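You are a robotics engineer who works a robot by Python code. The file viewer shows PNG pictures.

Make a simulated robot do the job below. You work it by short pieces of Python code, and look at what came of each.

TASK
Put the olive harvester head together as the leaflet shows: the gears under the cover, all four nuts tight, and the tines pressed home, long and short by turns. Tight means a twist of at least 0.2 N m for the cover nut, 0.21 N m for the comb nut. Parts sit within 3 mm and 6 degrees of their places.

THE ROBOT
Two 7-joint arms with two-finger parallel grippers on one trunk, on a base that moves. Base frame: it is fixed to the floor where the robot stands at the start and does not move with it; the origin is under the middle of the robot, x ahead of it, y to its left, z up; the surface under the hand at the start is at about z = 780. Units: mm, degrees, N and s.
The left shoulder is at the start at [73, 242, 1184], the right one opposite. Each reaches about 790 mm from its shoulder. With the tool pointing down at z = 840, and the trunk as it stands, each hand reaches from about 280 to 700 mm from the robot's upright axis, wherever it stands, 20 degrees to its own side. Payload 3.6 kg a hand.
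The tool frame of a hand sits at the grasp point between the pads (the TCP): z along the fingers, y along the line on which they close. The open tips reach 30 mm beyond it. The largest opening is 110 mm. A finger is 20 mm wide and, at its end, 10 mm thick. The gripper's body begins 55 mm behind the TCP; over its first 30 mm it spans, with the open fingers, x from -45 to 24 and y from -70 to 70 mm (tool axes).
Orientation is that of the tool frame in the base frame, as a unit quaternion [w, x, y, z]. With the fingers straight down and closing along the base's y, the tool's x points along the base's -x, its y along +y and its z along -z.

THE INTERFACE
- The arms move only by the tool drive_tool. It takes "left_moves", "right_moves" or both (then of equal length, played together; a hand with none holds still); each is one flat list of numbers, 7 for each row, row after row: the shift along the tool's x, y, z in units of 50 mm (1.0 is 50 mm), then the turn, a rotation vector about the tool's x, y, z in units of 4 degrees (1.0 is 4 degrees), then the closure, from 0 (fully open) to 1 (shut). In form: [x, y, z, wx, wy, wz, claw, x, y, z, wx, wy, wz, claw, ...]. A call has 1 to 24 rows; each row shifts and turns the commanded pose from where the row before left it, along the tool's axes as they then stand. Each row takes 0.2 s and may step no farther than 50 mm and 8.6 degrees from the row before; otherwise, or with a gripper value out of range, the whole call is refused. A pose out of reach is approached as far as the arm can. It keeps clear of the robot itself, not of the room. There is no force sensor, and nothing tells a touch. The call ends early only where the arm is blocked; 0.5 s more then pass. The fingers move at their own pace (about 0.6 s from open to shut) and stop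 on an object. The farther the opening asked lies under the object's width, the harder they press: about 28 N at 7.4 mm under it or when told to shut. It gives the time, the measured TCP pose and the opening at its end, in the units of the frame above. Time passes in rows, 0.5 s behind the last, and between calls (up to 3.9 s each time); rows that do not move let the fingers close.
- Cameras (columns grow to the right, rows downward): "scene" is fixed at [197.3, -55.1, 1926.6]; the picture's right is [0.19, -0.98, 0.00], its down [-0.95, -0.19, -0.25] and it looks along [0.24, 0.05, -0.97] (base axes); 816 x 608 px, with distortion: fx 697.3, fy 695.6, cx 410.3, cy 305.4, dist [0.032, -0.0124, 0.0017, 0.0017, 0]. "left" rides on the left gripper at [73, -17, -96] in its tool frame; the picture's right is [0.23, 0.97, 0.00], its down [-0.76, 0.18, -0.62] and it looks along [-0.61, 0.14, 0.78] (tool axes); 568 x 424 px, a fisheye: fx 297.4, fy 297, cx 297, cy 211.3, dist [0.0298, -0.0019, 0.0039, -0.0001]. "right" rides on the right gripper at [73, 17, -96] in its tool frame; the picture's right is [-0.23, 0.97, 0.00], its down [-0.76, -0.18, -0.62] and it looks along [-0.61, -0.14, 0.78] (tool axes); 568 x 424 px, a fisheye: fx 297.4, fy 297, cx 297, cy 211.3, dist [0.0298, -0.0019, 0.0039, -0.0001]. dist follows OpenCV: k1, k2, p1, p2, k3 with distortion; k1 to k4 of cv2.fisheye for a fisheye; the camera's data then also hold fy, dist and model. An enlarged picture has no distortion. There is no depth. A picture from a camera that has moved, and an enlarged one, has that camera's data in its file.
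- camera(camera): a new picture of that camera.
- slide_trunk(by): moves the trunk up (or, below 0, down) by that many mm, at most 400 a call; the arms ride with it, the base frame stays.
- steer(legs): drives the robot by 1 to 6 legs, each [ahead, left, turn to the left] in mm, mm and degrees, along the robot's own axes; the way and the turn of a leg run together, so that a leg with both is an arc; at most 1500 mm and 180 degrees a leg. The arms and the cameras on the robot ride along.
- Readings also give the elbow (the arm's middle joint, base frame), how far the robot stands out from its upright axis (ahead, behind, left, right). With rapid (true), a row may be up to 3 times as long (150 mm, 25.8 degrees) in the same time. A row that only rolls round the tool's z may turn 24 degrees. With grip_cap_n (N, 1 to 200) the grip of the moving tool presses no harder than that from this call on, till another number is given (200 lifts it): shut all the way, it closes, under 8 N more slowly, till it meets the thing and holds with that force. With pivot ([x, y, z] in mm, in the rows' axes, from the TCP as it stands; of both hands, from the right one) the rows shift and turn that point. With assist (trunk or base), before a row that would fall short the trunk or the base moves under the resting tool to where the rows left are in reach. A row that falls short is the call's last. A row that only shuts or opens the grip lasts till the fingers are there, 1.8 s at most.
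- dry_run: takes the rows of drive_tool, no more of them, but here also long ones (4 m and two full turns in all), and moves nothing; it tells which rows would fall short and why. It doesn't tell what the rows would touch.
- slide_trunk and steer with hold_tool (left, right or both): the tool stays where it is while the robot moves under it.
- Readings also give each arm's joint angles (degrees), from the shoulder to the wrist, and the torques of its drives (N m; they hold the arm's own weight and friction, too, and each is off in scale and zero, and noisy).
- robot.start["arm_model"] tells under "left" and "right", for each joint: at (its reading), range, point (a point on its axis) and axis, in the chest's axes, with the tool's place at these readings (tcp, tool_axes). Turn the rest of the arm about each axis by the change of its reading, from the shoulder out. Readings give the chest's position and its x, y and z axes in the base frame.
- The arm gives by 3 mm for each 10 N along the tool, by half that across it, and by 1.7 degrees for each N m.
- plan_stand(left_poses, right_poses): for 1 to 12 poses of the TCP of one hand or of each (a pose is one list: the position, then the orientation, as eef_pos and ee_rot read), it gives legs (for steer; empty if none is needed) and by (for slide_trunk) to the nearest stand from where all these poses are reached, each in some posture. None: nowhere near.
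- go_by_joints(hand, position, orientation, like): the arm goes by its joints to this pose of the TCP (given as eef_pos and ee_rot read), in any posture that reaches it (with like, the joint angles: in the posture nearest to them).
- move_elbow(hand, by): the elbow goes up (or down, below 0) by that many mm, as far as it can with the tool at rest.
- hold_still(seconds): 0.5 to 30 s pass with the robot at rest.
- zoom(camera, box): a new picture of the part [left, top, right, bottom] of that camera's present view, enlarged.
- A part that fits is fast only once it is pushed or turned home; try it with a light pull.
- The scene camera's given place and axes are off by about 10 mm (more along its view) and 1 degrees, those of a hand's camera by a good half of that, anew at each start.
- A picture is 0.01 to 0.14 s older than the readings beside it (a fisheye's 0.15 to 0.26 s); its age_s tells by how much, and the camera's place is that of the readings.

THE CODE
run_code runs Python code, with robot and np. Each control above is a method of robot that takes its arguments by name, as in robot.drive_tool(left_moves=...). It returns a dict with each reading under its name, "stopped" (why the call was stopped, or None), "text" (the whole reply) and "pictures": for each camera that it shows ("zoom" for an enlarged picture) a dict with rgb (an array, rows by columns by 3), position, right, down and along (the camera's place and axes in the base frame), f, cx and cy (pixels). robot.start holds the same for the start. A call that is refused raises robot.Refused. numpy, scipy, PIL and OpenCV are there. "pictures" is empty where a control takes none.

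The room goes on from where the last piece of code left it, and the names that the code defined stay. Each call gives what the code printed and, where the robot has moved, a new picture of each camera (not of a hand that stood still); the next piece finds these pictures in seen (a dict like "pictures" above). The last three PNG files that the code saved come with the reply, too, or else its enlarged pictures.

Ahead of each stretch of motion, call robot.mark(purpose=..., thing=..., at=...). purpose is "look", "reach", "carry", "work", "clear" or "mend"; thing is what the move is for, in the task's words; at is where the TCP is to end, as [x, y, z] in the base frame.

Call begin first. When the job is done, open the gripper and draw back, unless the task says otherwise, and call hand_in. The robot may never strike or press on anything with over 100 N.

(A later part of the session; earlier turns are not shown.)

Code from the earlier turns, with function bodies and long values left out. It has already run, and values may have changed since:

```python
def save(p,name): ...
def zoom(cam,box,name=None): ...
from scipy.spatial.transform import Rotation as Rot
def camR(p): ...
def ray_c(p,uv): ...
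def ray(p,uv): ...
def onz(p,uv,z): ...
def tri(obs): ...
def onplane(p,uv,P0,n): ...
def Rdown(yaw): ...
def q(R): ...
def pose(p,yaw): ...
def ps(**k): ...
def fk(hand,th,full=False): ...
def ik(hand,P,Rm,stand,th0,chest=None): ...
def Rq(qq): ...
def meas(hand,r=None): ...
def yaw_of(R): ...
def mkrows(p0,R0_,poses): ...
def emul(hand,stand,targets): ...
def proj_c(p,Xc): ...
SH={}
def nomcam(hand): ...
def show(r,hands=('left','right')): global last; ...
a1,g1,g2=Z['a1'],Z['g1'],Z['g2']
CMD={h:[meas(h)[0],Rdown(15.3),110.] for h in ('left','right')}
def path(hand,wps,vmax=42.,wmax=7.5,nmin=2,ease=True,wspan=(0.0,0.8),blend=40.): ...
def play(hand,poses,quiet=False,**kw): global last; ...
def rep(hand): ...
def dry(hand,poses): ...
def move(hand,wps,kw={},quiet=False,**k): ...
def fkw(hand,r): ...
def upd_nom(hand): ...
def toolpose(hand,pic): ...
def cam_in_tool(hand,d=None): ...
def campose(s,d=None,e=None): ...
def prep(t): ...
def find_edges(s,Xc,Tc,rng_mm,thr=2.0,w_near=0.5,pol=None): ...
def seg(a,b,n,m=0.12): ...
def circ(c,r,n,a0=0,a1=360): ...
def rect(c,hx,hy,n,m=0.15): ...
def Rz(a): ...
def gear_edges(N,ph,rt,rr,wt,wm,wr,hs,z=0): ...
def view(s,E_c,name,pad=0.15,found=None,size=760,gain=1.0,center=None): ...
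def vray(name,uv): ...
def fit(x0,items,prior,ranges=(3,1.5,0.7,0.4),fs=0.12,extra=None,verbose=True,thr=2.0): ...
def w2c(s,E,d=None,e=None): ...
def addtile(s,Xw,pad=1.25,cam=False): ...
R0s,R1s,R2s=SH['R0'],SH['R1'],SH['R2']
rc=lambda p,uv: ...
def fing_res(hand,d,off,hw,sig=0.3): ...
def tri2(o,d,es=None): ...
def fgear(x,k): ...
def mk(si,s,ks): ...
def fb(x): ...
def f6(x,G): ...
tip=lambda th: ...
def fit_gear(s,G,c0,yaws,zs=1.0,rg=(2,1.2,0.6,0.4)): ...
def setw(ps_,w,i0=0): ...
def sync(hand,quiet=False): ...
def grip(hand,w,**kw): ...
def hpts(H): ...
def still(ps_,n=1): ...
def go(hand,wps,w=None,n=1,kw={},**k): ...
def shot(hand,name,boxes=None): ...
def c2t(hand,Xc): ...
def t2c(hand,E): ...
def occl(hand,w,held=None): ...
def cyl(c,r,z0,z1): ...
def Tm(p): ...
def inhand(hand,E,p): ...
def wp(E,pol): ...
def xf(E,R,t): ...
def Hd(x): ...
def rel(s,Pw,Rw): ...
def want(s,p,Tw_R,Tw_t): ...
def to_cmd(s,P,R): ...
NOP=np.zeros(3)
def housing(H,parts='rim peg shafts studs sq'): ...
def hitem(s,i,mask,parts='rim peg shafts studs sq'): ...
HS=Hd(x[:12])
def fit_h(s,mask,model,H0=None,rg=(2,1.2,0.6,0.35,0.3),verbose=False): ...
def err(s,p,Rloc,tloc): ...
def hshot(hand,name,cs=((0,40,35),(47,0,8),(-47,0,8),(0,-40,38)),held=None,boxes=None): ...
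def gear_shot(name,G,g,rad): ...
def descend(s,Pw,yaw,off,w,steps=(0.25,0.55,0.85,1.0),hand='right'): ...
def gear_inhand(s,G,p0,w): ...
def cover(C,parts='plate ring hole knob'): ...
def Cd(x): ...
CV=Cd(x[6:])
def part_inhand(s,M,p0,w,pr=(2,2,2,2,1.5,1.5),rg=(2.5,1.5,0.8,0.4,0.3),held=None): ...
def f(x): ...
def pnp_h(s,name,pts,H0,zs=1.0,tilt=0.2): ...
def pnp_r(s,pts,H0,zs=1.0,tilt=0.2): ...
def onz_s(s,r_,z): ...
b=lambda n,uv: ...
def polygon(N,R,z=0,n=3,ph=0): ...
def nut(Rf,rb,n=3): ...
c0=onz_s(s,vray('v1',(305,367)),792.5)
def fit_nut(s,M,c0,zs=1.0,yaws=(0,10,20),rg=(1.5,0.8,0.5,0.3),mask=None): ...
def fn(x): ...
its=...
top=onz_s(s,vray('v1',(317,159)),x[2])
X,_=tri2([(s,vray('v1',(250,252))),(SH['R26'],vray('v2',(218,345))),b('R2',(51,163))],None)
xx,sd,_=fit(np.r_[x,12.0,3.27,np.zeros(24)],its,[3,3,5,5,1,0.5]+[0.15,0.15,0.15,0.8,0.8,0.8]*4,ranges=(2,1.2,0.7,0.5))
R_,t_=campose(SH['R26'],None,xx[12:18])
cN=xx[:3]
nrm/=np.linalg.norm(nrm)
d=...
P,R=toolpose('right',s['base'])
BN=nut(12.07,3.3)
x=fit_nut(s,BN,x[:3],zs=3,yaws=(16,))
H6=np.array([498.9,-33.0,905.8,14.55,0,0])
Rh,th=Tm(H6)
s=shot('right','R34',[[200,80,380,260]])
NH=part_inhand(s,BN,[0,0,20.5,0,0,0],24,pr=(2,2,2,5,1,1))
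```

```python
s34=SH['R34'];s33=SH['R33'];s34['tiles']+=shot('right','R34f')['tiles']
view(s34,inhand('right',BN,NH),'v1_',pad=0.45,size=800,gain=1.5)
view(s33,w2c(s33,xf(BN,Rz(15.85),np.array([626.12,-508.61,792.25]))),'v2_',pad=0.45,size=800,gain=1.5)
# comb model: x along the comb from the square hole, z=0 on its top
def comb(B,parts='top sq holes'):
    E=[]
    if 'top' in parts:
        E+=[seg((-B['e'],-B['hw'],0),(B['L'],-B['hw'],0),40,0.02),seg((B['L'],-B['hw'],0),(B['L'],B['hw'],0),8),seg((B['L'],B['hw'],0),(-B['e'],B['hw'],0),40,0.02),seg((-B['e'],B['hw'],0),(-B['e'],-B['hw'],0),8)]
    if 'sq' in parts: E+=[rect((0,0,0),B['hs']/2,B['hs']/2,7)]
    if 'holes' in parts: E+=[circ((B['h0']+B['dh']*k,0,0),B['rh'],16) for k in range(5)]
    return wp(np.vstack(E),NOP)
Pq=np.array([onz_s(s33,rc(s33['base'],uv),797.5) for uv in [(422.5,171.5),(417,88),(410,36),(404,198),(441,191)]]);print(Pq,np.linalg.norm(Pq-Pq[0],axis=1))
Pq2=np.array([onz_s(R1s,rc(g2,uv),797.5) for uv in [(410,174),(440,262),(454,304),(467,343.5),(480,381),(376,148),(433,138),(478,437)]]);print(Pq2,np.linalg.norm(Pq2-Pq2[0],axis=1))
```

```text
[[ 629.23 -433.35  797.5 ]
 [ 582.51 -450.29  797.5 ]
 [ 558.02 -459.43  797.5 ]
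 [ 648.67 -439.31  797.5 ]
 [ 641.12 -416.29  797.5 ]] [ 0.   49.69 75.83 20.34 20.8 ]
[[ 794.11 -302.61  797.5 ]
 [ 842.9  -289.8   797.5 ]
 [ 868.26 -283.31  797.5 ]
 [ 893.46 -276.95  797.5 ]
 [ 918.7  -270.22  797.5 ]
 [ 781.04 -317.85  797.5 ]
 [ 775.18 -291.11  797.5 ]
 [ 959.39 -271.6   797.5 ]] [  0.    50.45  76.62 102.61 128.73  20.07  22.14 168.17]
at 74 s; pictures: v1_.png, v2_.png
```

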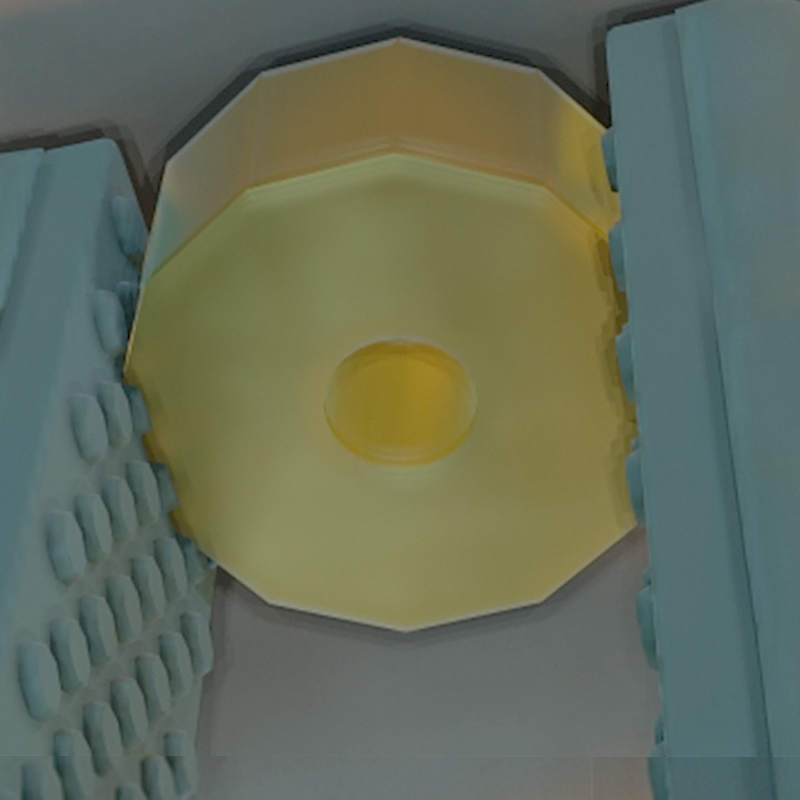

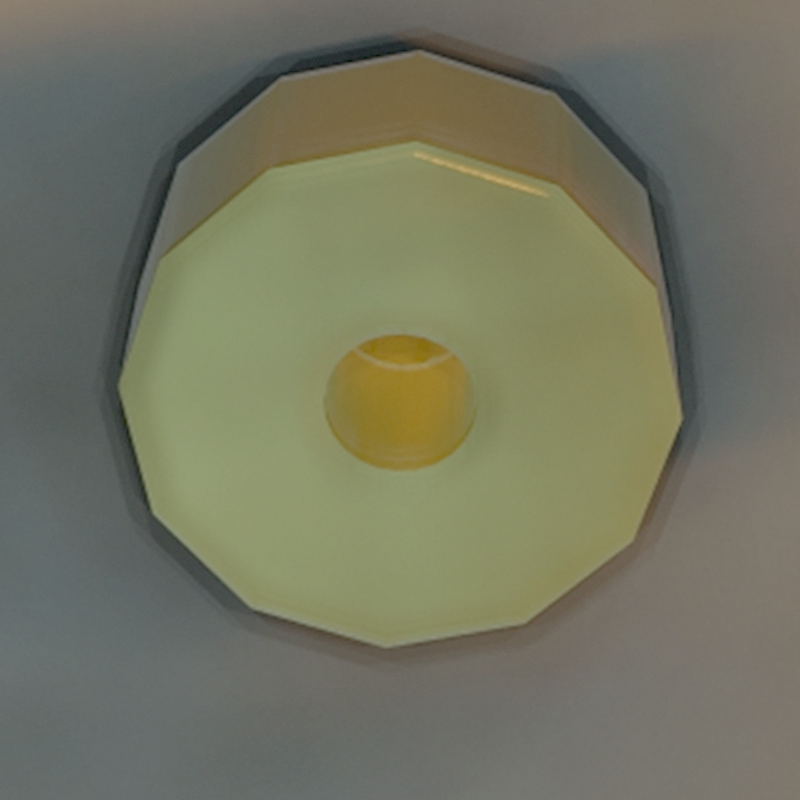

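```python
CB=dict(e=16,L=167,hw=13,hs=10.5,h0=50,dh=26,rh=3.1);bk=['e','hw','hs','h0','dh','rh']
def Bd(x): B=dict(CB);B.update(zip(bk,x));return B
d=Pq[2]-Pq[0];K1=np.r_[Pq[0],np.degrees(np.arctan2(d[1],d[0])),0,0];print(K1)
ks=[]
for ss in (s33,s34):
    x,sd,_=fit(K1,[(ss,lambda x:w2c(ss,xf(comb(CB),*Tm(x))),occl('right',44 if ss is s33 else 22))],[2,2,3,2,.3,.3],ranges=(2.5,1.5,0.8,0.5));print(x);ks.append(x)
def its_f(ss,i): return (ss,lambda x:w2c(ss,xf(comb(Bd(x[:6])),*Tm(x[6+6*i:12+6*i]))),occl('right',44 if ss is s33 else 22))
x,sd,obs=fit(np.r_[[CB[k] for k in bk],ks[0],ks[1]],[its_f(s33,0),its_f(s34,1)],[1,1,0.03,1,0.5,0.5]+[2,2,3,2,.2,.2]*2,ranges=(1,0.6,0.4,0.3));print(x[:6],x[6:].reshape(2,6),sd)
CB=Bd(x[:6]);kk=x[6:].reshape(2,6)
view(s34,w2c(s34,xf(comb(CB),*Tm(kk[1]))),'v3',size=700,center=np.r_[w2c(s34,xf(circ((40,0,0),1,1),*Tm(kk[1])))[0,:3],0.55])
# nut in the comb's frame, from each picture
for ss,k6,Pc in [(s33,kk[0],w2c(s33,np.array([[626.12,-508.61,792.25,0,0,1.]]))[0,:3]),(s34,kk[1],inhand('right',np.array([[0,0,0,0,0,1.]]),NH)[0,:3])]:
    R_,t_=campose(ss);Rk,tk=Tm(k6)
    print('cam',Rk.T@(t_-tk),[Rk.T@(t_+R_@Pc*k-tk) for k in (1,0.97)])
```

```text
[ 629.23 -433.35  797.5  -159.89    0.      0.  ]
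n [92] med [0.05]
[ 629.19 -433.74  799.14 -159.9     0.14    0.11]
n [67] med [0.04]
[ 629.27 -431.35  797.34 -159.85   -0.1    -0.14]
n [130, 134] med [0.01 0.01]
[15.96 11.96 10.51 49.85 25.9   3.19] [[ 628.98 -433.94  799.49 -159.84    0.15    0.04]
 [ 628.46 -433.44  802.34 -159.88   -0.04   -0.11]] [0.14 0.07 0.03 0.29 0.15 0.03 0.42 0.43 0.77 0.07 0.19 0.17 0.42 0.41 0.58 0.08 0.19 0.15]
cam [ 96.87  46.18 138.72] [array([28.43, 69.13, -7.04]), array([30.48, 68.44, -2.67])]
cam [ 95.76  42.93 103.51] [array([27.9 , 67.93, -7.7 ]), array([29.94, 67.18, -4.36])]
at 74 s; pictures: v3.png
```

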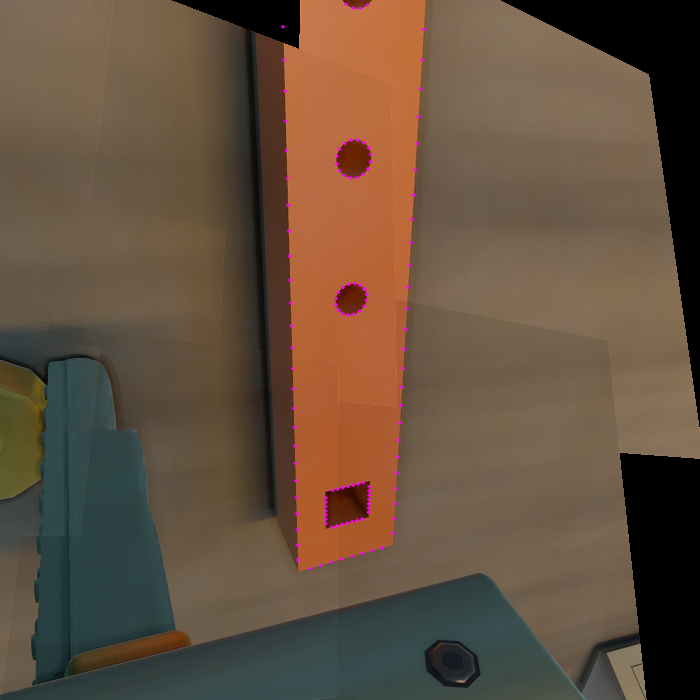

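```python
CB.update(e=16,hw=12,hs=10.54,h0=50,dh=26,rh=3.2);K1=kk[0].copy()
robot.mark(purpose='mend',thing='cover nut',at=list(CMD['right'][0]+[0,0,3.5]))
c=CMD['right'];p=c[0]
r=play('right',[(p,c[1],32),(p+[0,0,1.5],c[1],32),(p+[0,0,3.7],c[1],32),(p+[0,0,3.7],c[1],32)],quiet=True);r=grip('right',0)
s=shot('right','R35');addtile(s,t2c('right',circ((0,0,20.5),14,8)),cam=True)
NH=part_inhand(s,BN,[0,0,20.5,0,0,0],24,pr=(3,2,4,5,.5,.5))
x,sd,_=fit(kk[1],[(s,lambda x:w2c(s,xf(comb(CB),*Tm(x))),occl('right',22))],[2,2,3,2,.3,.3],ranges=(2.5,1.5,0.8,0.5,0.3));print(x)
R_,t_=campose(s);Rk,tk=Tm(x);Pc=inhand('right',np.array([[0,0,0,0,0,1.]]),NH)[0,:3];print('cam',Rk.T@(t_-tk),Rk.T@(t_+R_@Pc-tk))
view(s,inhand('right',BN,NH),'v1',pad=0.8,size=500)
```

```text
right t 75.7 P [ 626.9 -506.3  815.1] yaw 15.7 dP [0.58 0.36 0.25] dR [0.01 0.07 0.08] w 21.8 J [94.5, 80.9, -123.1, 121.3, -131.4, 69.7, -153.1] T [8.36, -0.07, 6.93, 2.16, 0.1, 0.0, 0.13] ch [254.3, -205.1, 1185.2]
n [44] med [0.03]
in hand [ 0.9  -0.09 20.63  1.22 -0.03  0.06] [0.34 0.12 0.58 2.02 0.44 0.46]
n [135] med [0.01]
[ 629.36 -433.35  801.04 -159.94    0.05   -0.  ]
cam [ 95.59  43.31 107.99] [28.85 68.28 -6.62]
at 76 s; pictures: scene, right, v1.png
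```

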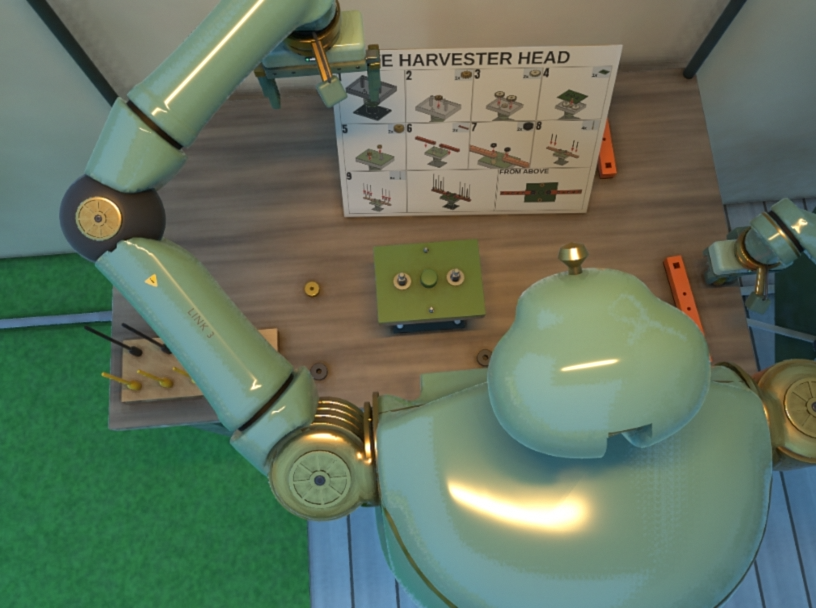

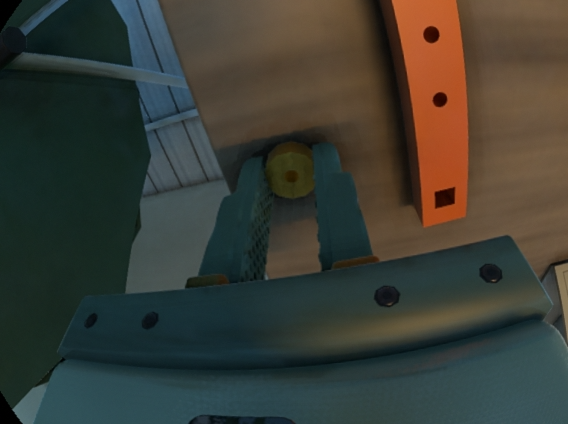

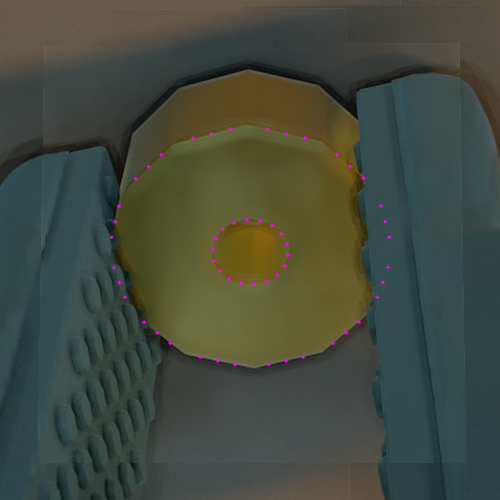

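```python
H6=np.array([498.9,-33.0,905.8,14.55,0,0]);Rh,th=Tm(H6)
tg=th+Rh@[47.2,0,14.9+14+NH[2]+6]-Rdown(68).apply([NH[0],NH[1],0]);p=CMD['right'][0]
robot.mark(purpose='carry',thing='cover nut',at=list(th+Rh@[47.2,0,50]))
r=go('right',[(p+[-2,4,70],None,None),((590,-300,1000),24,None),((552,-80,1005),58,None),(tg+[0,0,35],67,None),(tg,68,None)],blend=50,vmax=42)
COV=np.array([-0.3,-0.55,5.9,-0.1])   # cover in the housing's frame
def top_model(parts='plate ring',hp='shafts studs sq',cov=None):
    cov=COV if cov is None else cov
    return np.vstack([xf(cover(CV,parts),Rz(cov[3]),cov[:3]),housing(HS,hp)])
s=hshot('right','R36',held=circ((0,0,20.5),14,8));NH=part_inhand(s,BN,NH,24,pr=(1,1,1,5,.5,.5))
view(s,w2c(s,xf(top_model(),*Tm(H6))),'v1',pad=0.0,size=1000)
```

```text
right t 79.6 P [544.  -20.3 962.5] yaw 68.0 dP [-0.84 -0.02  1.17] dR [-0.16  0.03 -0.02] w 21.5 J [106.2, -6.2, -103.2, 90.9, -109.2, 90.7, -164.4] T [14.2, 0.43, 8.6, -0.64, 0.07, -0.05, 0.21] ch [255.4, -204.2, 1187.0]
n [43] med [0.08]
in hand [ 0.79 -0.11 20.86  4.62  0.04  0.31] [0.3  0.12 0.51 2.23 0.45 0.45]
at 80 s; pictures: scene, right, v1.png
```

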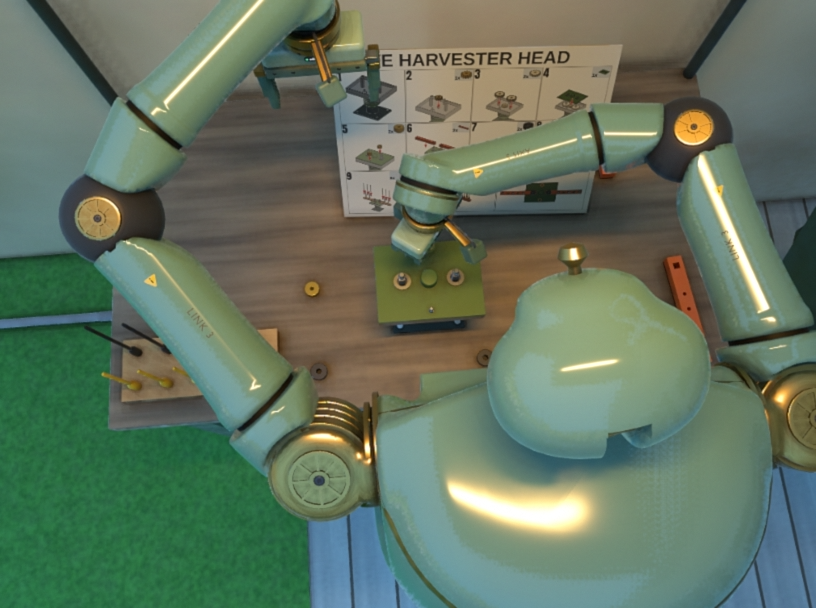

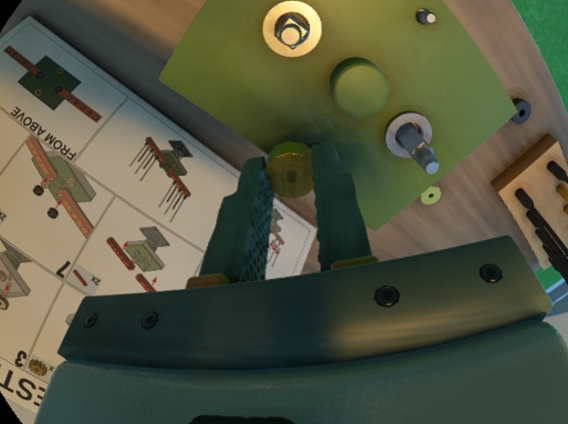

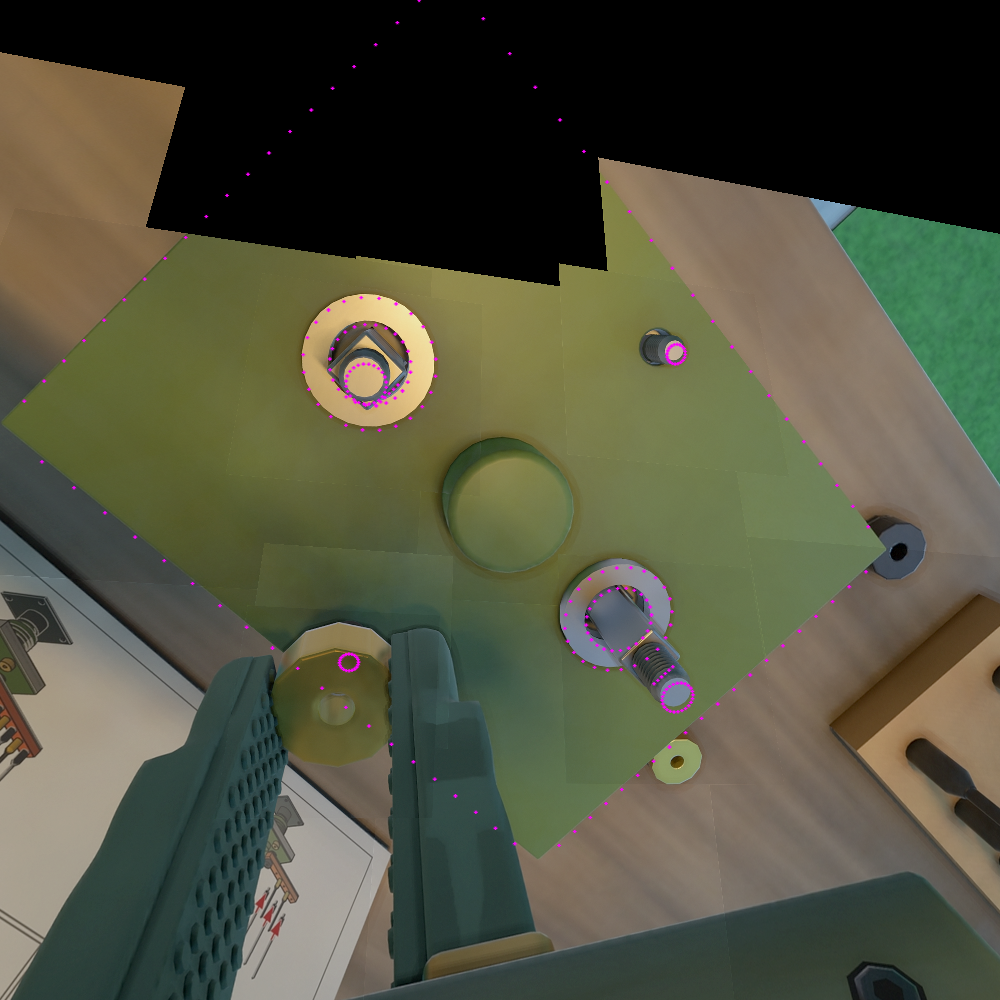

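```python
s=SH['R36'];maskN=occl('right',21.5,cyl((0,0),13.5,20,35.5))
def fit_top(s,mask,H0,cov0,rg=(2,1.2,0.6,0.4,0.3),free=0.3):
    x,sd,_=fit(H0,[(s,lambda x:w2c(s,xf(top_model('plate ring','',cov0) if False else xf(cover(CV,'plate ring'),Rz(cov0[3]),cov0[:3]),*Tm(x))),mask)],[2,2,2,1,.3,.3],ranges=rg,verbose=False)
    f=lambda x:w2c(s,xf(top_model('plate ring','shafts studs',x[6:]),*Tm(x[:6])))
    x,sd,obs=fit(np.r_[x,cov0],[(s,f,mask)],[2,2,2,1,.3,.3]+[free,free,free,free*0.7],ranges=(0.6,0.4,0.3),verbose=False)
    I,M,N,D,Zc=obs[0];X=f(x)[I,:3];rr=np.abs(((X[:,:2]/X[:,2:]-M)*N).sum(1)*Zc*Zc/D)
    print('top',x[:6],'cov',x[6:],'sd',sd[:3],'inl',(rr<0.12).sum(),'/',len(rr));s['H']=x[:6];s['obs']=obs[0];return x[:6],x[6:]
H6,COV=fit_top(s,maskN,H6,COV);cP,cR=err(s,NH*[1,1,1,0,0,0],Rz(68-14.55),(47.2,0,14.9+14))
last=robot.hold_still(seconds=0.5);rep('right')
s=hshot('right','R37',held=circ((0,0,20.5),14,8));NH=part_inhand(s,BN,NH,24,pr=(1,1,1,5,.5,.5))
H6,COV=fit_top(s,maskN,H6,COV);cP,cR=err(s,NH*[1,1,1,0,0,0],Rz(68-14.55),(47.2,0,14.9+14))
view(s,w2c(s,xf(top_model(),*Tm(H6))),'v1',size=800,center=np.r_[w2c(s,xf(circ((10,0,10),0,1),*Tm(H6)))[0,:3],0.5])
view(s,inhand('right',BN,NH),'v2',pad=0.5,size=500,gain=1.5)
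```

```text
top [498.64 -33.76 905.15  14.53   0.22   0.18] cov [-0.16 -0.51  5.93 -0.07] sd [0.07 0.08 0.13] inl 190 / 208
to go [-0.55  0.58 -6.72] turn [ 0.25  0.2  -0.15]
right t 80.1 P [544.4 -20.5 962.5] yaw 68.0 dP [-0.44 -0.22  1.17] dR [-0.16  0.03 -0.02] w 21.5 J [106.2, -6.1, -103.3, 90.9, -109.2, 90.7, -164.4] T [15.26, 0.28, 8.69, -0.74, 0.21, 0.02, 0.09] ch [255.5, -204.3, 1187.0]
n [42] med [0.06]
in hand [ 0.72 -0.13 21.    5.95  0.05  0.52] [0.29 0.11 0.51 2.15 0.45 0.44]
top [498.14 -33.47 906.22  14.54   0.16   0.26] cov [-0.15 -0.51  5.92 -0.06] sd [0.07 0.08 0.13] inl 191 / 209
to go [-1.34  1.   -5.57] turn [ 0.19  0.27 -0.12]
at 80 s; pictures: scene, v1.png, v2.png
```

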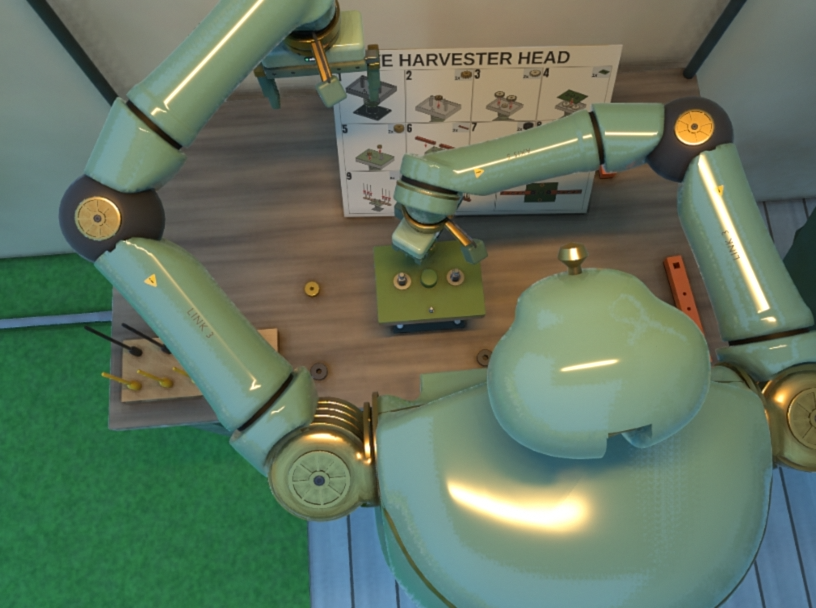

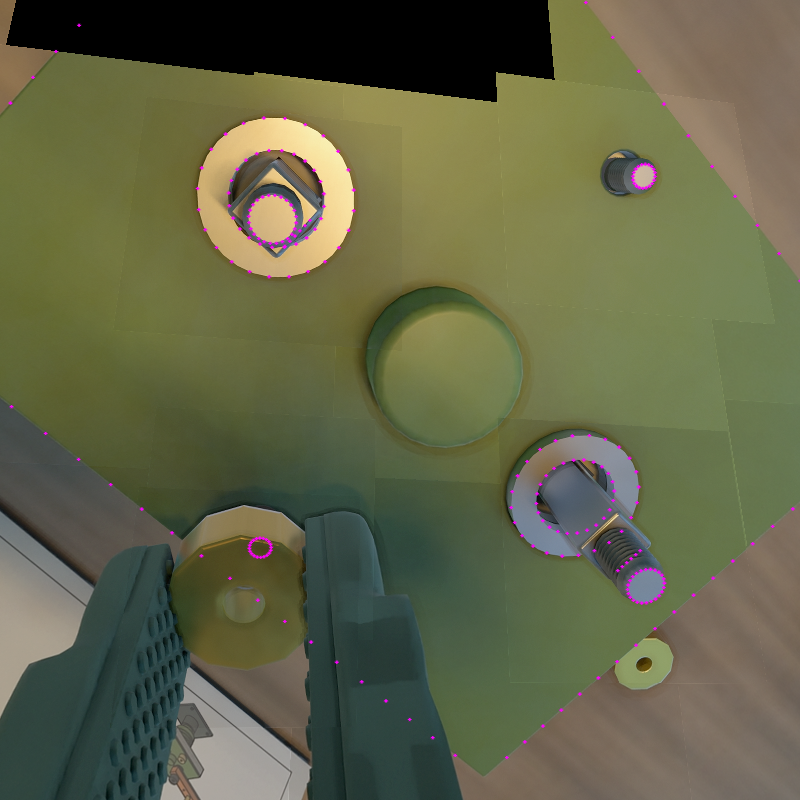

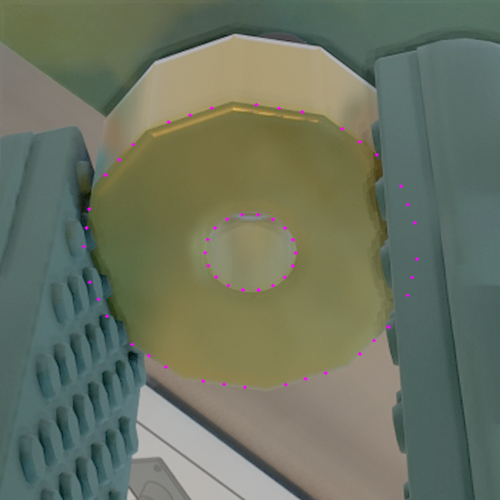

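```python
def settle(hand=None,t=0.5):
    global last
    last=robot.hold_still(seconds=t)
    if hand: rep(hand)
def nut_state(name,loc,ztop,hand='right',M=None,show=True):
    global H6,COV,NH
    s=hshot(hand,name,held=circ((0,0,20.5),15,8));NH=part_inhand(s,BN if M is None else M,NH,last[hand+'_grip_width']+2,pr=(1,1,1,8,.5,.5),rg=(1.2,0.7,0.4,0.3))
    H6,COV=fit_top(s,maskN,H6,COV)
    P,R=toolpose(hand,s['base']);Rh,th=Tm(H6);q_=Rh.T@(P+R@NH[:3]-th);print('nut top in housing frame',q_,'off',q_[:2]-loc)
    s['q']=q_
    if show: view(s,inhand(hand,BN if M is None else M,NH),'v2',pad=0.8,size=500,gain=1.5)
    return s
cR=CMD['right'][1]
r=play('right',[(cP+[0,0,dz],cR,0) for dz in (3.5,1.5,0,-1.5,-3,-3,-3)])
s=nut_state('R38',(47.2,0),0)
```

```text
right t 81.6 P [543.9 -20.4 952. ] yaw 68.0 dP [ 0.41 -1.13 -0.76] dR [-0.16  0.03 -0.02] w 21.6 J [105.2, -6.6, -104.0, 90.6, -109.8, 89.9, -163.7] T [14.66, -0.48, 9.1, -0.71, 0.04, -0.2, 0.05] ch [255.5, -204.5, 1187.0]
n [42] med [0.06]
in hand [ 0.98 -0.08 20.75  6.95  0.23  0.54] [0.31 0.11 0.52 2.3  0.45 0.44]
top [497.79 -33.08 906.56  14.47   0.16   0.29] cov [-0.15 -0.52  5.9  -0.08] sd [0.07 0.08 0.12] inl 187 / 208
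nut top in housing frame [46.74 -0.23 25.63] off [-0.46 -0.23]
at 82 s; pictures: scene, right, v2.png
```

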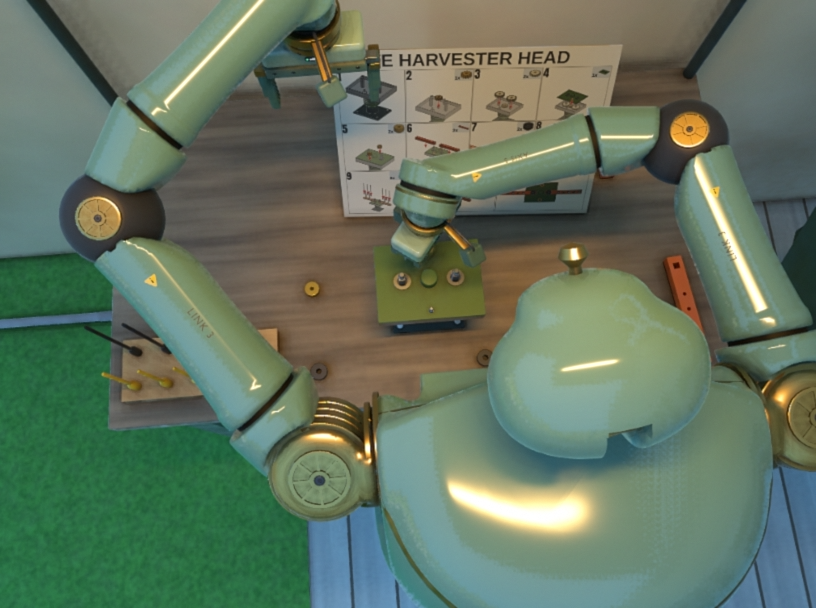

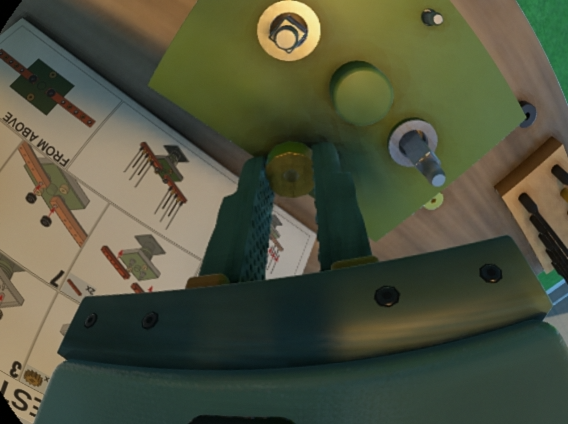

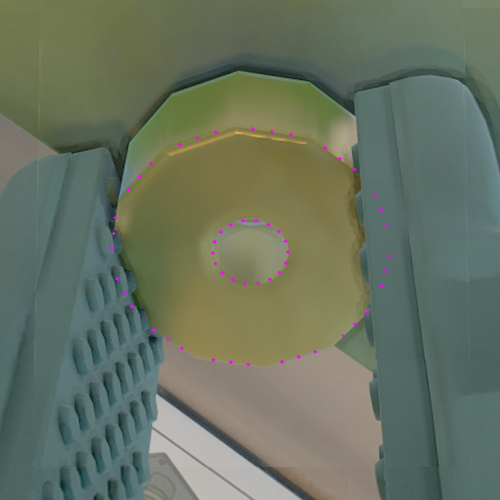

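```python
Rh,th=Tm(H6);p=CMD['right'][0]+Rh@[0.3,0.15,0];cR=CMD['right'][1]
r=play('right',[(p+[0,0,dz],cR,0) for dz in (-1.8,-3.6,-5,-5,-5)])
s=nut_state('R39',(47.2,0),0)
```

```text
right t 82.7 P [543.9 -20.5 952. ] yaw 68.0 dP [ 0.15 -1.45  4.24] dR [-0.16  0.03 -0.02] w 21.6 J [105.2, -6.7, -104.0, 90.4, -109.7, 89.8, -163.8] T [11.62, -0.89, 5.7, -0.4, -0.19, -0.49, 0.13] ch [253.8, -205.2, 1186.3]
n [42] med [0.07]
in hand [ 1.09 -0.06 20.55  6.64  0.4   0.59] [0.31 0.11 0.53 2.45 0.45 0.44]
top [497.79 -33.09 906.49  14.47   0.15   0.33] cov [-0.13 -0.53  5.91 -0.08] sd [0.07 0.08 0.12] inl 193 / 208
nut top in housing frame [46.65 -0.32 25.87] off [-0.55 -0.32]
at 83 s; pictures: scene, v2.png
```

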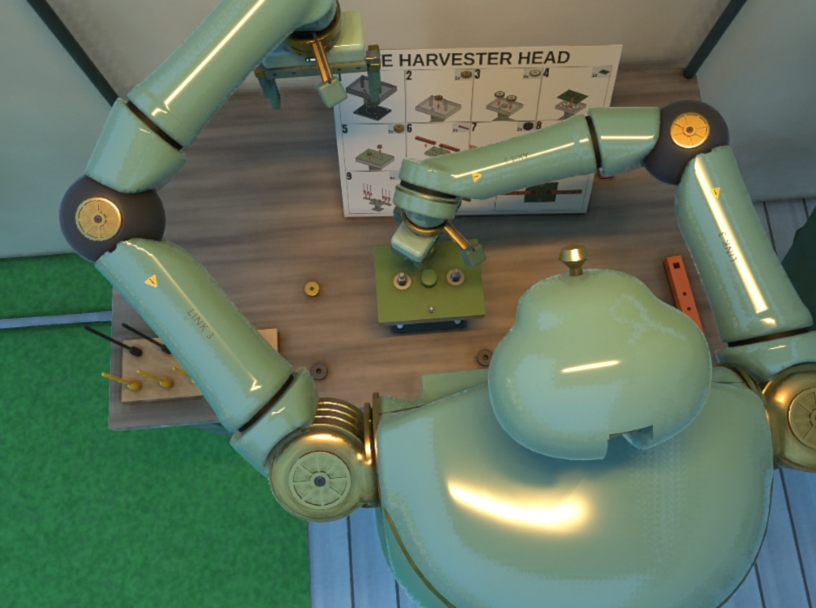

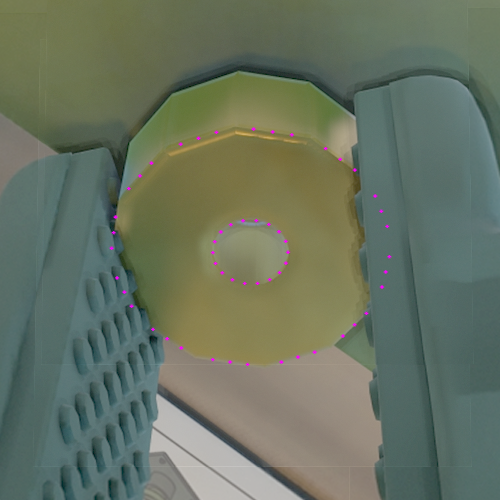

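```python
def roll(hand,degs,pv,w=0,**kw):
    """clockwise from above = positive about the tool's z"""
    global last
    rows=[]
    for d in degs: rows+=[0,0,0,0,0,d/4,float(np.clip(1-w/110,0,1))]
    pv=[float(pv[0]),float(pv[1]),0.0]
    t=robot.dry_run(**{hand+'_moves':rows})['text']
    if 'every' not in t: raise RuntimeError(t)
    r=robot.drive_tool(**{hand+'_moves':rows},pivot=pv,**kw);last=r
    P,R,_=CMD[hand];R2=R*Rot.from_rotvec([0,0,np.radians(sum(degs))]);CMD[hand]=[P+R.apply(pv)-R2.apply(pv),R2,w]
    if r['stopped']: print('STOPPED',r['stopped'])
    rep(hand);return r
robot.mark(purpose='work',thing='cover nut',at=list(CMD['right'][0]))
r=roll('right',[12,22,22,22,22,14,6,0],(0.8,-0.1))
s=nut_state('R40',(47.2,0),0)
```

```text
right t 84.5 P [545.3 -22.1 952.3] yaw -52.0 dP [ 1.19 -1.7   4.54] dR [-0.05  0.15  0.05] w 21.6 J [94.8, -4.7, -93.8, 90.7, -126.6, 104.7, -50.1] T [11.03, -2.42, 6.93, 0.37, -0.19, -0.82, 0.11] ch [254.1, -205.6, 1185.9]
n [42] med [0.05]
in hand [ 1.27 -0.07 20.15  6.67  0.45  0.46] [0.3  0.11 0.51 2.24 0.45 0.44]
top [496.88 -32.57 905.29  14.15   0.2    0.43] cov [-0.13 -0.55  5.94 -0.  ] sd [0.2  0.27 0.28] inl 36 / 55
nut top in housing frame [48.11  0.42 27.11] off [0.91 0.42]
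at 84 s; pictures: scene, right, v2.png
```

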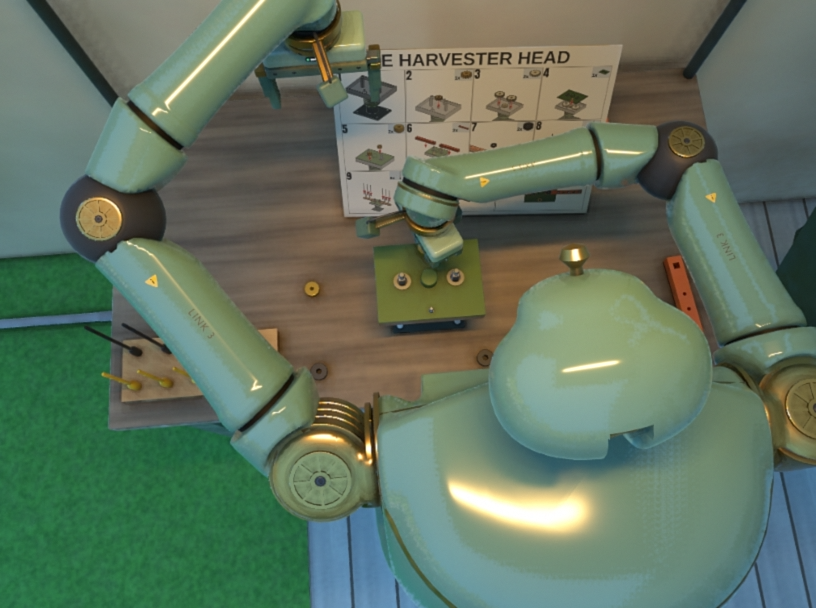

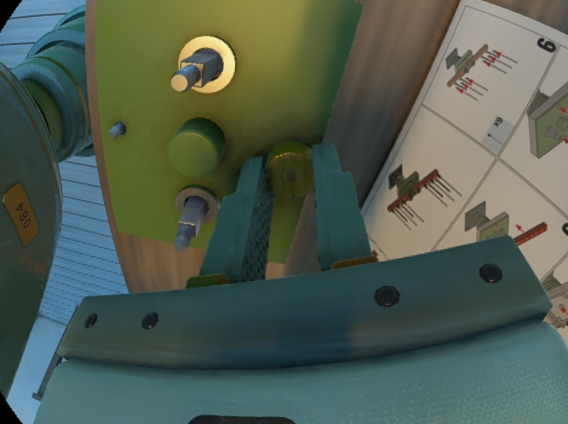

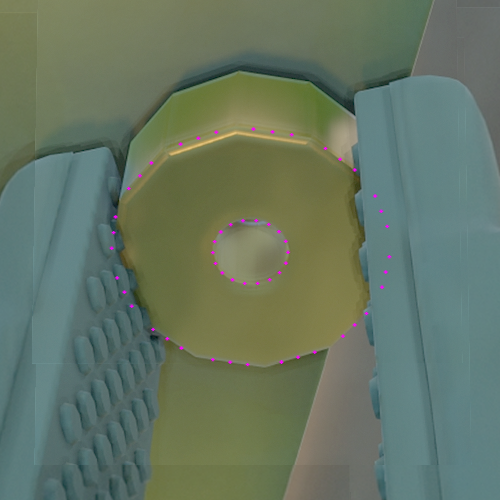

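```python
s=SH['R40'];H6=np.array([498.4,-33.1,906,14.5,0,0]);COV=np.array([-0.14,-0.52,5.91,-0.07])
view(s,w2c(s,xf(top_model(),*Tm(H6))),'v1',size=900,center=np.r_[w2c(s,xf(circ((10,0,10),0,1),*Tm(H6)))[0,:3],0.7])
print(s['base']['position'],[t['position'] for t in s['tiles']][:2],toolpose('right',s['base'])[0])
```

```text
[ 513.6   45.2 1047.5] [array([ 513.6,   45.2, 1047.5]), array([ 513.6,   45.2, 1047.5])] [544.47 -21.42 952.24]
at 84 s; pictures: v1.png
```

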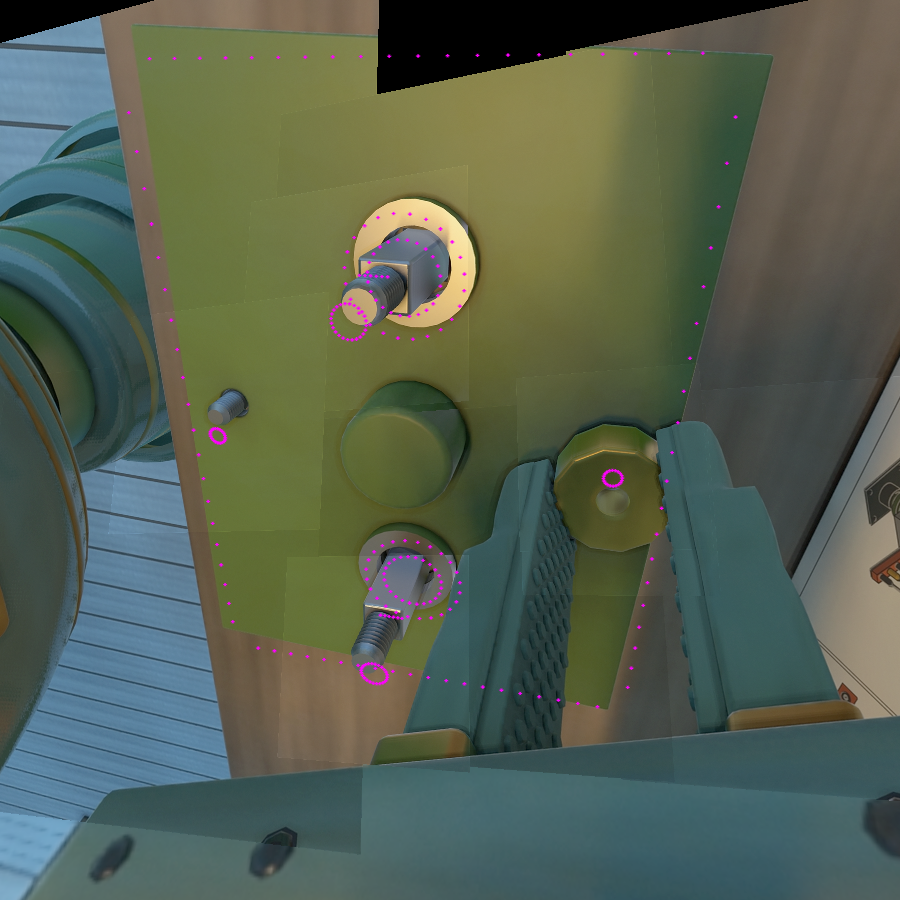

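```python
settle('right');s=nut_state('R41',(47.2,0),0)
view(s,w2c(s,xf(top_model(),*Tm(H6))),'v1',size=700,center=np.r_[w2c(s,xf(circ((10,0,10),0,1),*Tm(H6)))[0,:3],0.7])
```

```text
right t 85.0 P [545.3 -22.1 952.3] yaw -52.1 dP [ 1.19 -1.7   4.54] dR [-0.05  0.15 -0.05] w 21.6 J [94.8, -4.7, -93.8, 90.8, -126.6, 104.7, -50.1] T [11.53, -2.74, 6.88, 0.45, -0.19, -0.93, 0.18] ch [254.1, -205.6, 1185.8]
n [42] med [0.05]
in hand [ 1.3  -0.04 20.09  6.6   0.5   0.41] [0.3  0.12 0.52 2.25 0.45 0.44]
top [498.33 -32.91 906.03  14.58  -0.02  -0.13] cov [-0.09 -0.32  5.9  -0.1 ] sd [0.07 0.12 0.13] inl 180 / 190
nut top in housing frame [47.    0.71 26.02] off [-0.2   0.71]
at 85 s; pictures: scene, v2.png, v1.png
```

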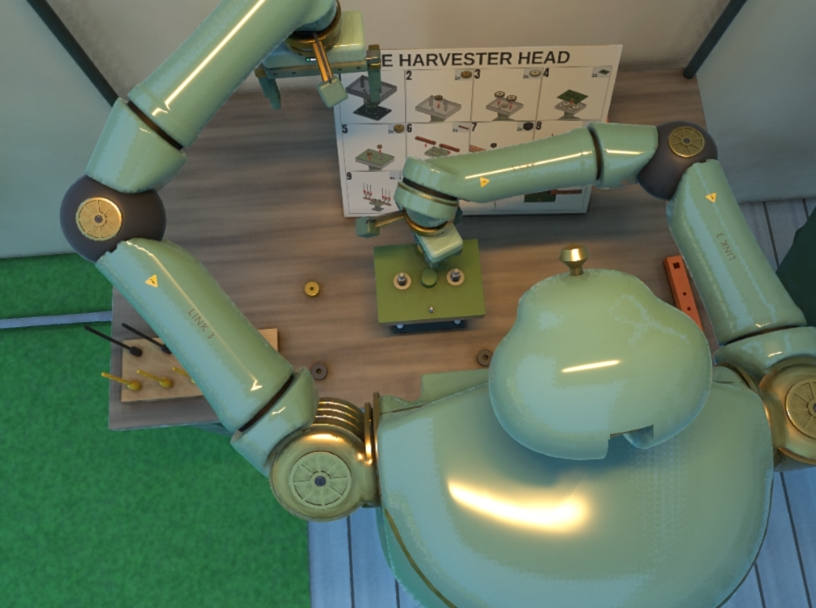

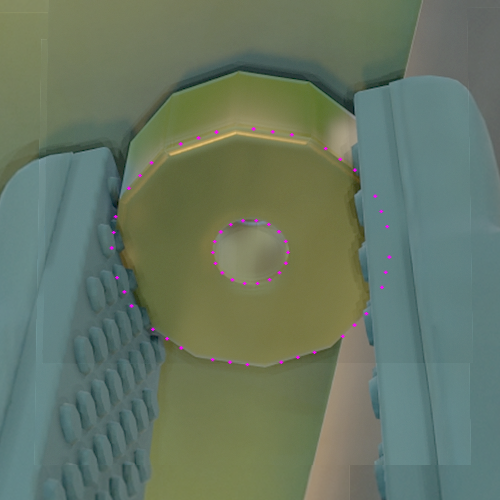

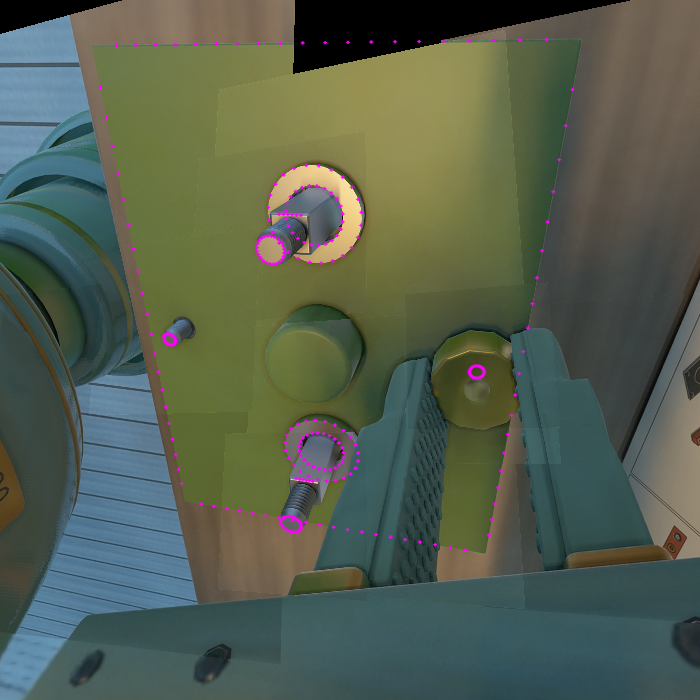

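```python
r=roll('right',[12,23,23,23,23,23,23,20,10],(0.5,-0.1));settle('right')
s=nut_state('R42',(47.2,0),0);print('camera-side height',s['q'][2]+NH[2])
view(s,w2c(s,xf(top_model(),*Tm(H6))),'v1',size=700,center=np.r_[w2c(s,xf(circ((10,0,10),0,1),*Tm(H6)))[0,:3],0.7])
```

```text
right t 87.1 P [542.7 -18.6 951.6] yaw 128.3 dP [-0.64  1.14  3.84] dR [0.05 0.1  0.3 ] w 21.6 J [85.8, -5.0, -85.3, 90.6, -142.3, 117.9, 121.7] T [12.06, -1.71, 7.0, 0.71, -0.48, -0.51, 0.14] ch [253.5, -205.1, 1186.7]
right t 87.6 P [542.7 -18.6 951.6] yaw 128.3 dP [-0.64  1.14  3.84] dR [0.05 0.1  0.3 ] w 21.6 J [85.8, -5.0, -85.3, 90.6, -142.3, 117.9, 121.8] T [12.77, -1.59, 6.93, 0.18, -0.51, -0.46, 0.2] ch [253.6, -205.1, 1186.7]
n [42] med [0.03]
in hand [ 1.3  -0.01 20.01  6.28  0.56  0.41] [0.3  0.11 0.5  2.2  0.44 0.44]
top [497.91 -34.05 907.08  14.52  -0.04   0.34] cov [-0.06 -0.47  5.96  0.04] sd [0.19 0.11 0.24] inl 135 / 137
nut top in housing frame [47.22 -0.58 25.63] off [ 0.02 -0.58]
camera-side height 45.64286910483588
at 88 s; pictures: scene, right, v2.png, v1.png
```

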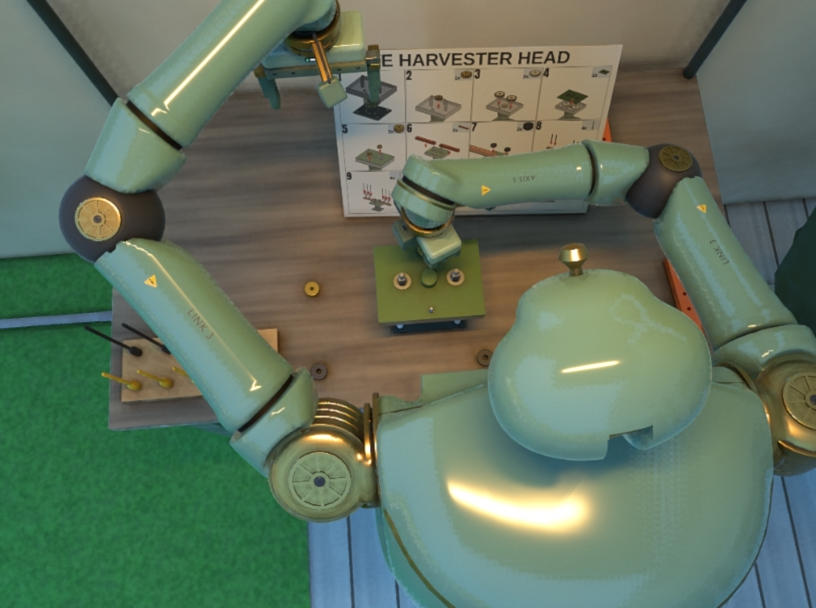

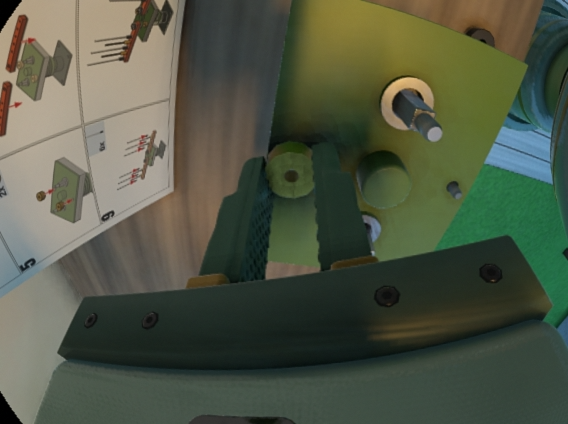

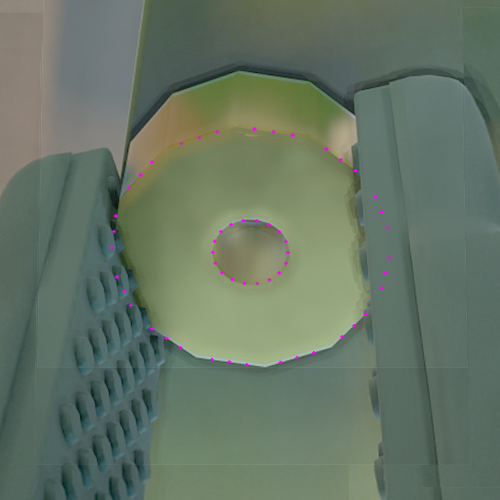

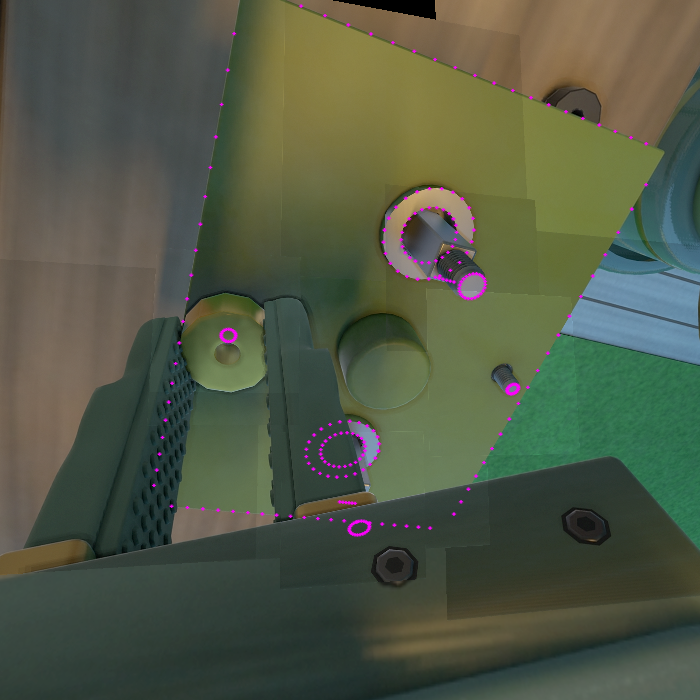

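```python
def split(total,mx=23.5):
    a=abs(total);n=int(np.ceil(a/mx+0.9));v=np.ones(n)
    if n>2: v[0]=0.6;v[-1]=0.5
    return list(np.sign(total)*a*v/v.sum())
def nudge(hand,d,w=None,n=1,quiet=True):
    c=CMD[hand];return play(hand,[(c[0]+np.array(d,float),c[1],c[2] if w is None else w)]*n,quiet=quiet)
PV=(0.6,-0.05)
r=roll('right',split(40),PV)
nudge('right',[-0.3,0.5,3.4]);nudge('right',[0,0,0],w=32)
r=roll('right',split(-330),PV,w=32)
r=grip('right',0,grip_cap_n=20)
s=nut_state('R43',(47.2,0),0,show=False);print('camera-side height',s['q'][2]+NH[2])
view(s,inhand('right',BN,NH),'v2',pad=0.8,size=500,gain=1.5)
```

```text
right t 88.5 P [543.1 -18.8 951.9] yaw 88.2 dP [-0.62  0.78  4.14] dR [ 0.08 -0.08  0.22] w 21.6 J [83.1, -5.3, -82.7, 90.6, -147.5, 122.1, 158.6] T [11.93, -2.83, 6.68, 0.49, -0.3, -0.34, 0.17] ch [253.9, -205.1, 1186.8]
right t 92.9 P [545.5 -19.  950.9] yaw 58.0 dP [ 1.78  0.14 -0.26] dR [ 0.  0. -0.] w 32.5 J [111.0, -8.5, -109.8, 90.3, -100.1, 81.5, -152.1] T [13.81, 0.57, 8.46, -1.02, 0.21, 0.08, 0.19] ch [255.5, -205.0, 1186.8]
right t 93.9 P [545.6 -19.4 950.4] yaw 58.2 dP [ 1.88 -0.26 -0.76] dR [-0.11  0.2   0.15] w 22.8 J [110.9, -8.5, -109.8, 90.2, -100.0, 81.6, -152.3] T [15.01, 1.42, 8.54, -2.02, -0.19, -0.13, 0.16] ch [255.3, -205.1, 1186.8]
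n [44] med [0.06]
in hand [ 1.78 -0.07 20.09  6.57  0.6   0.41] [0.28 0.11 0.47 2.08 0.44 0.43]
top [497.89 -33.1  906.2   14.6    0.14   0.28] cov [-0.15 -0.47  5.93 -0.07] sd [0.06 0.07 0.12] inl 196 / 209
nut top in housing frame [46.69 -0.19 24.74] off [-0.51 -0.19]
camera-side height 44.826884338892214
at 94 s; pictures: scene, right, v2.png
```

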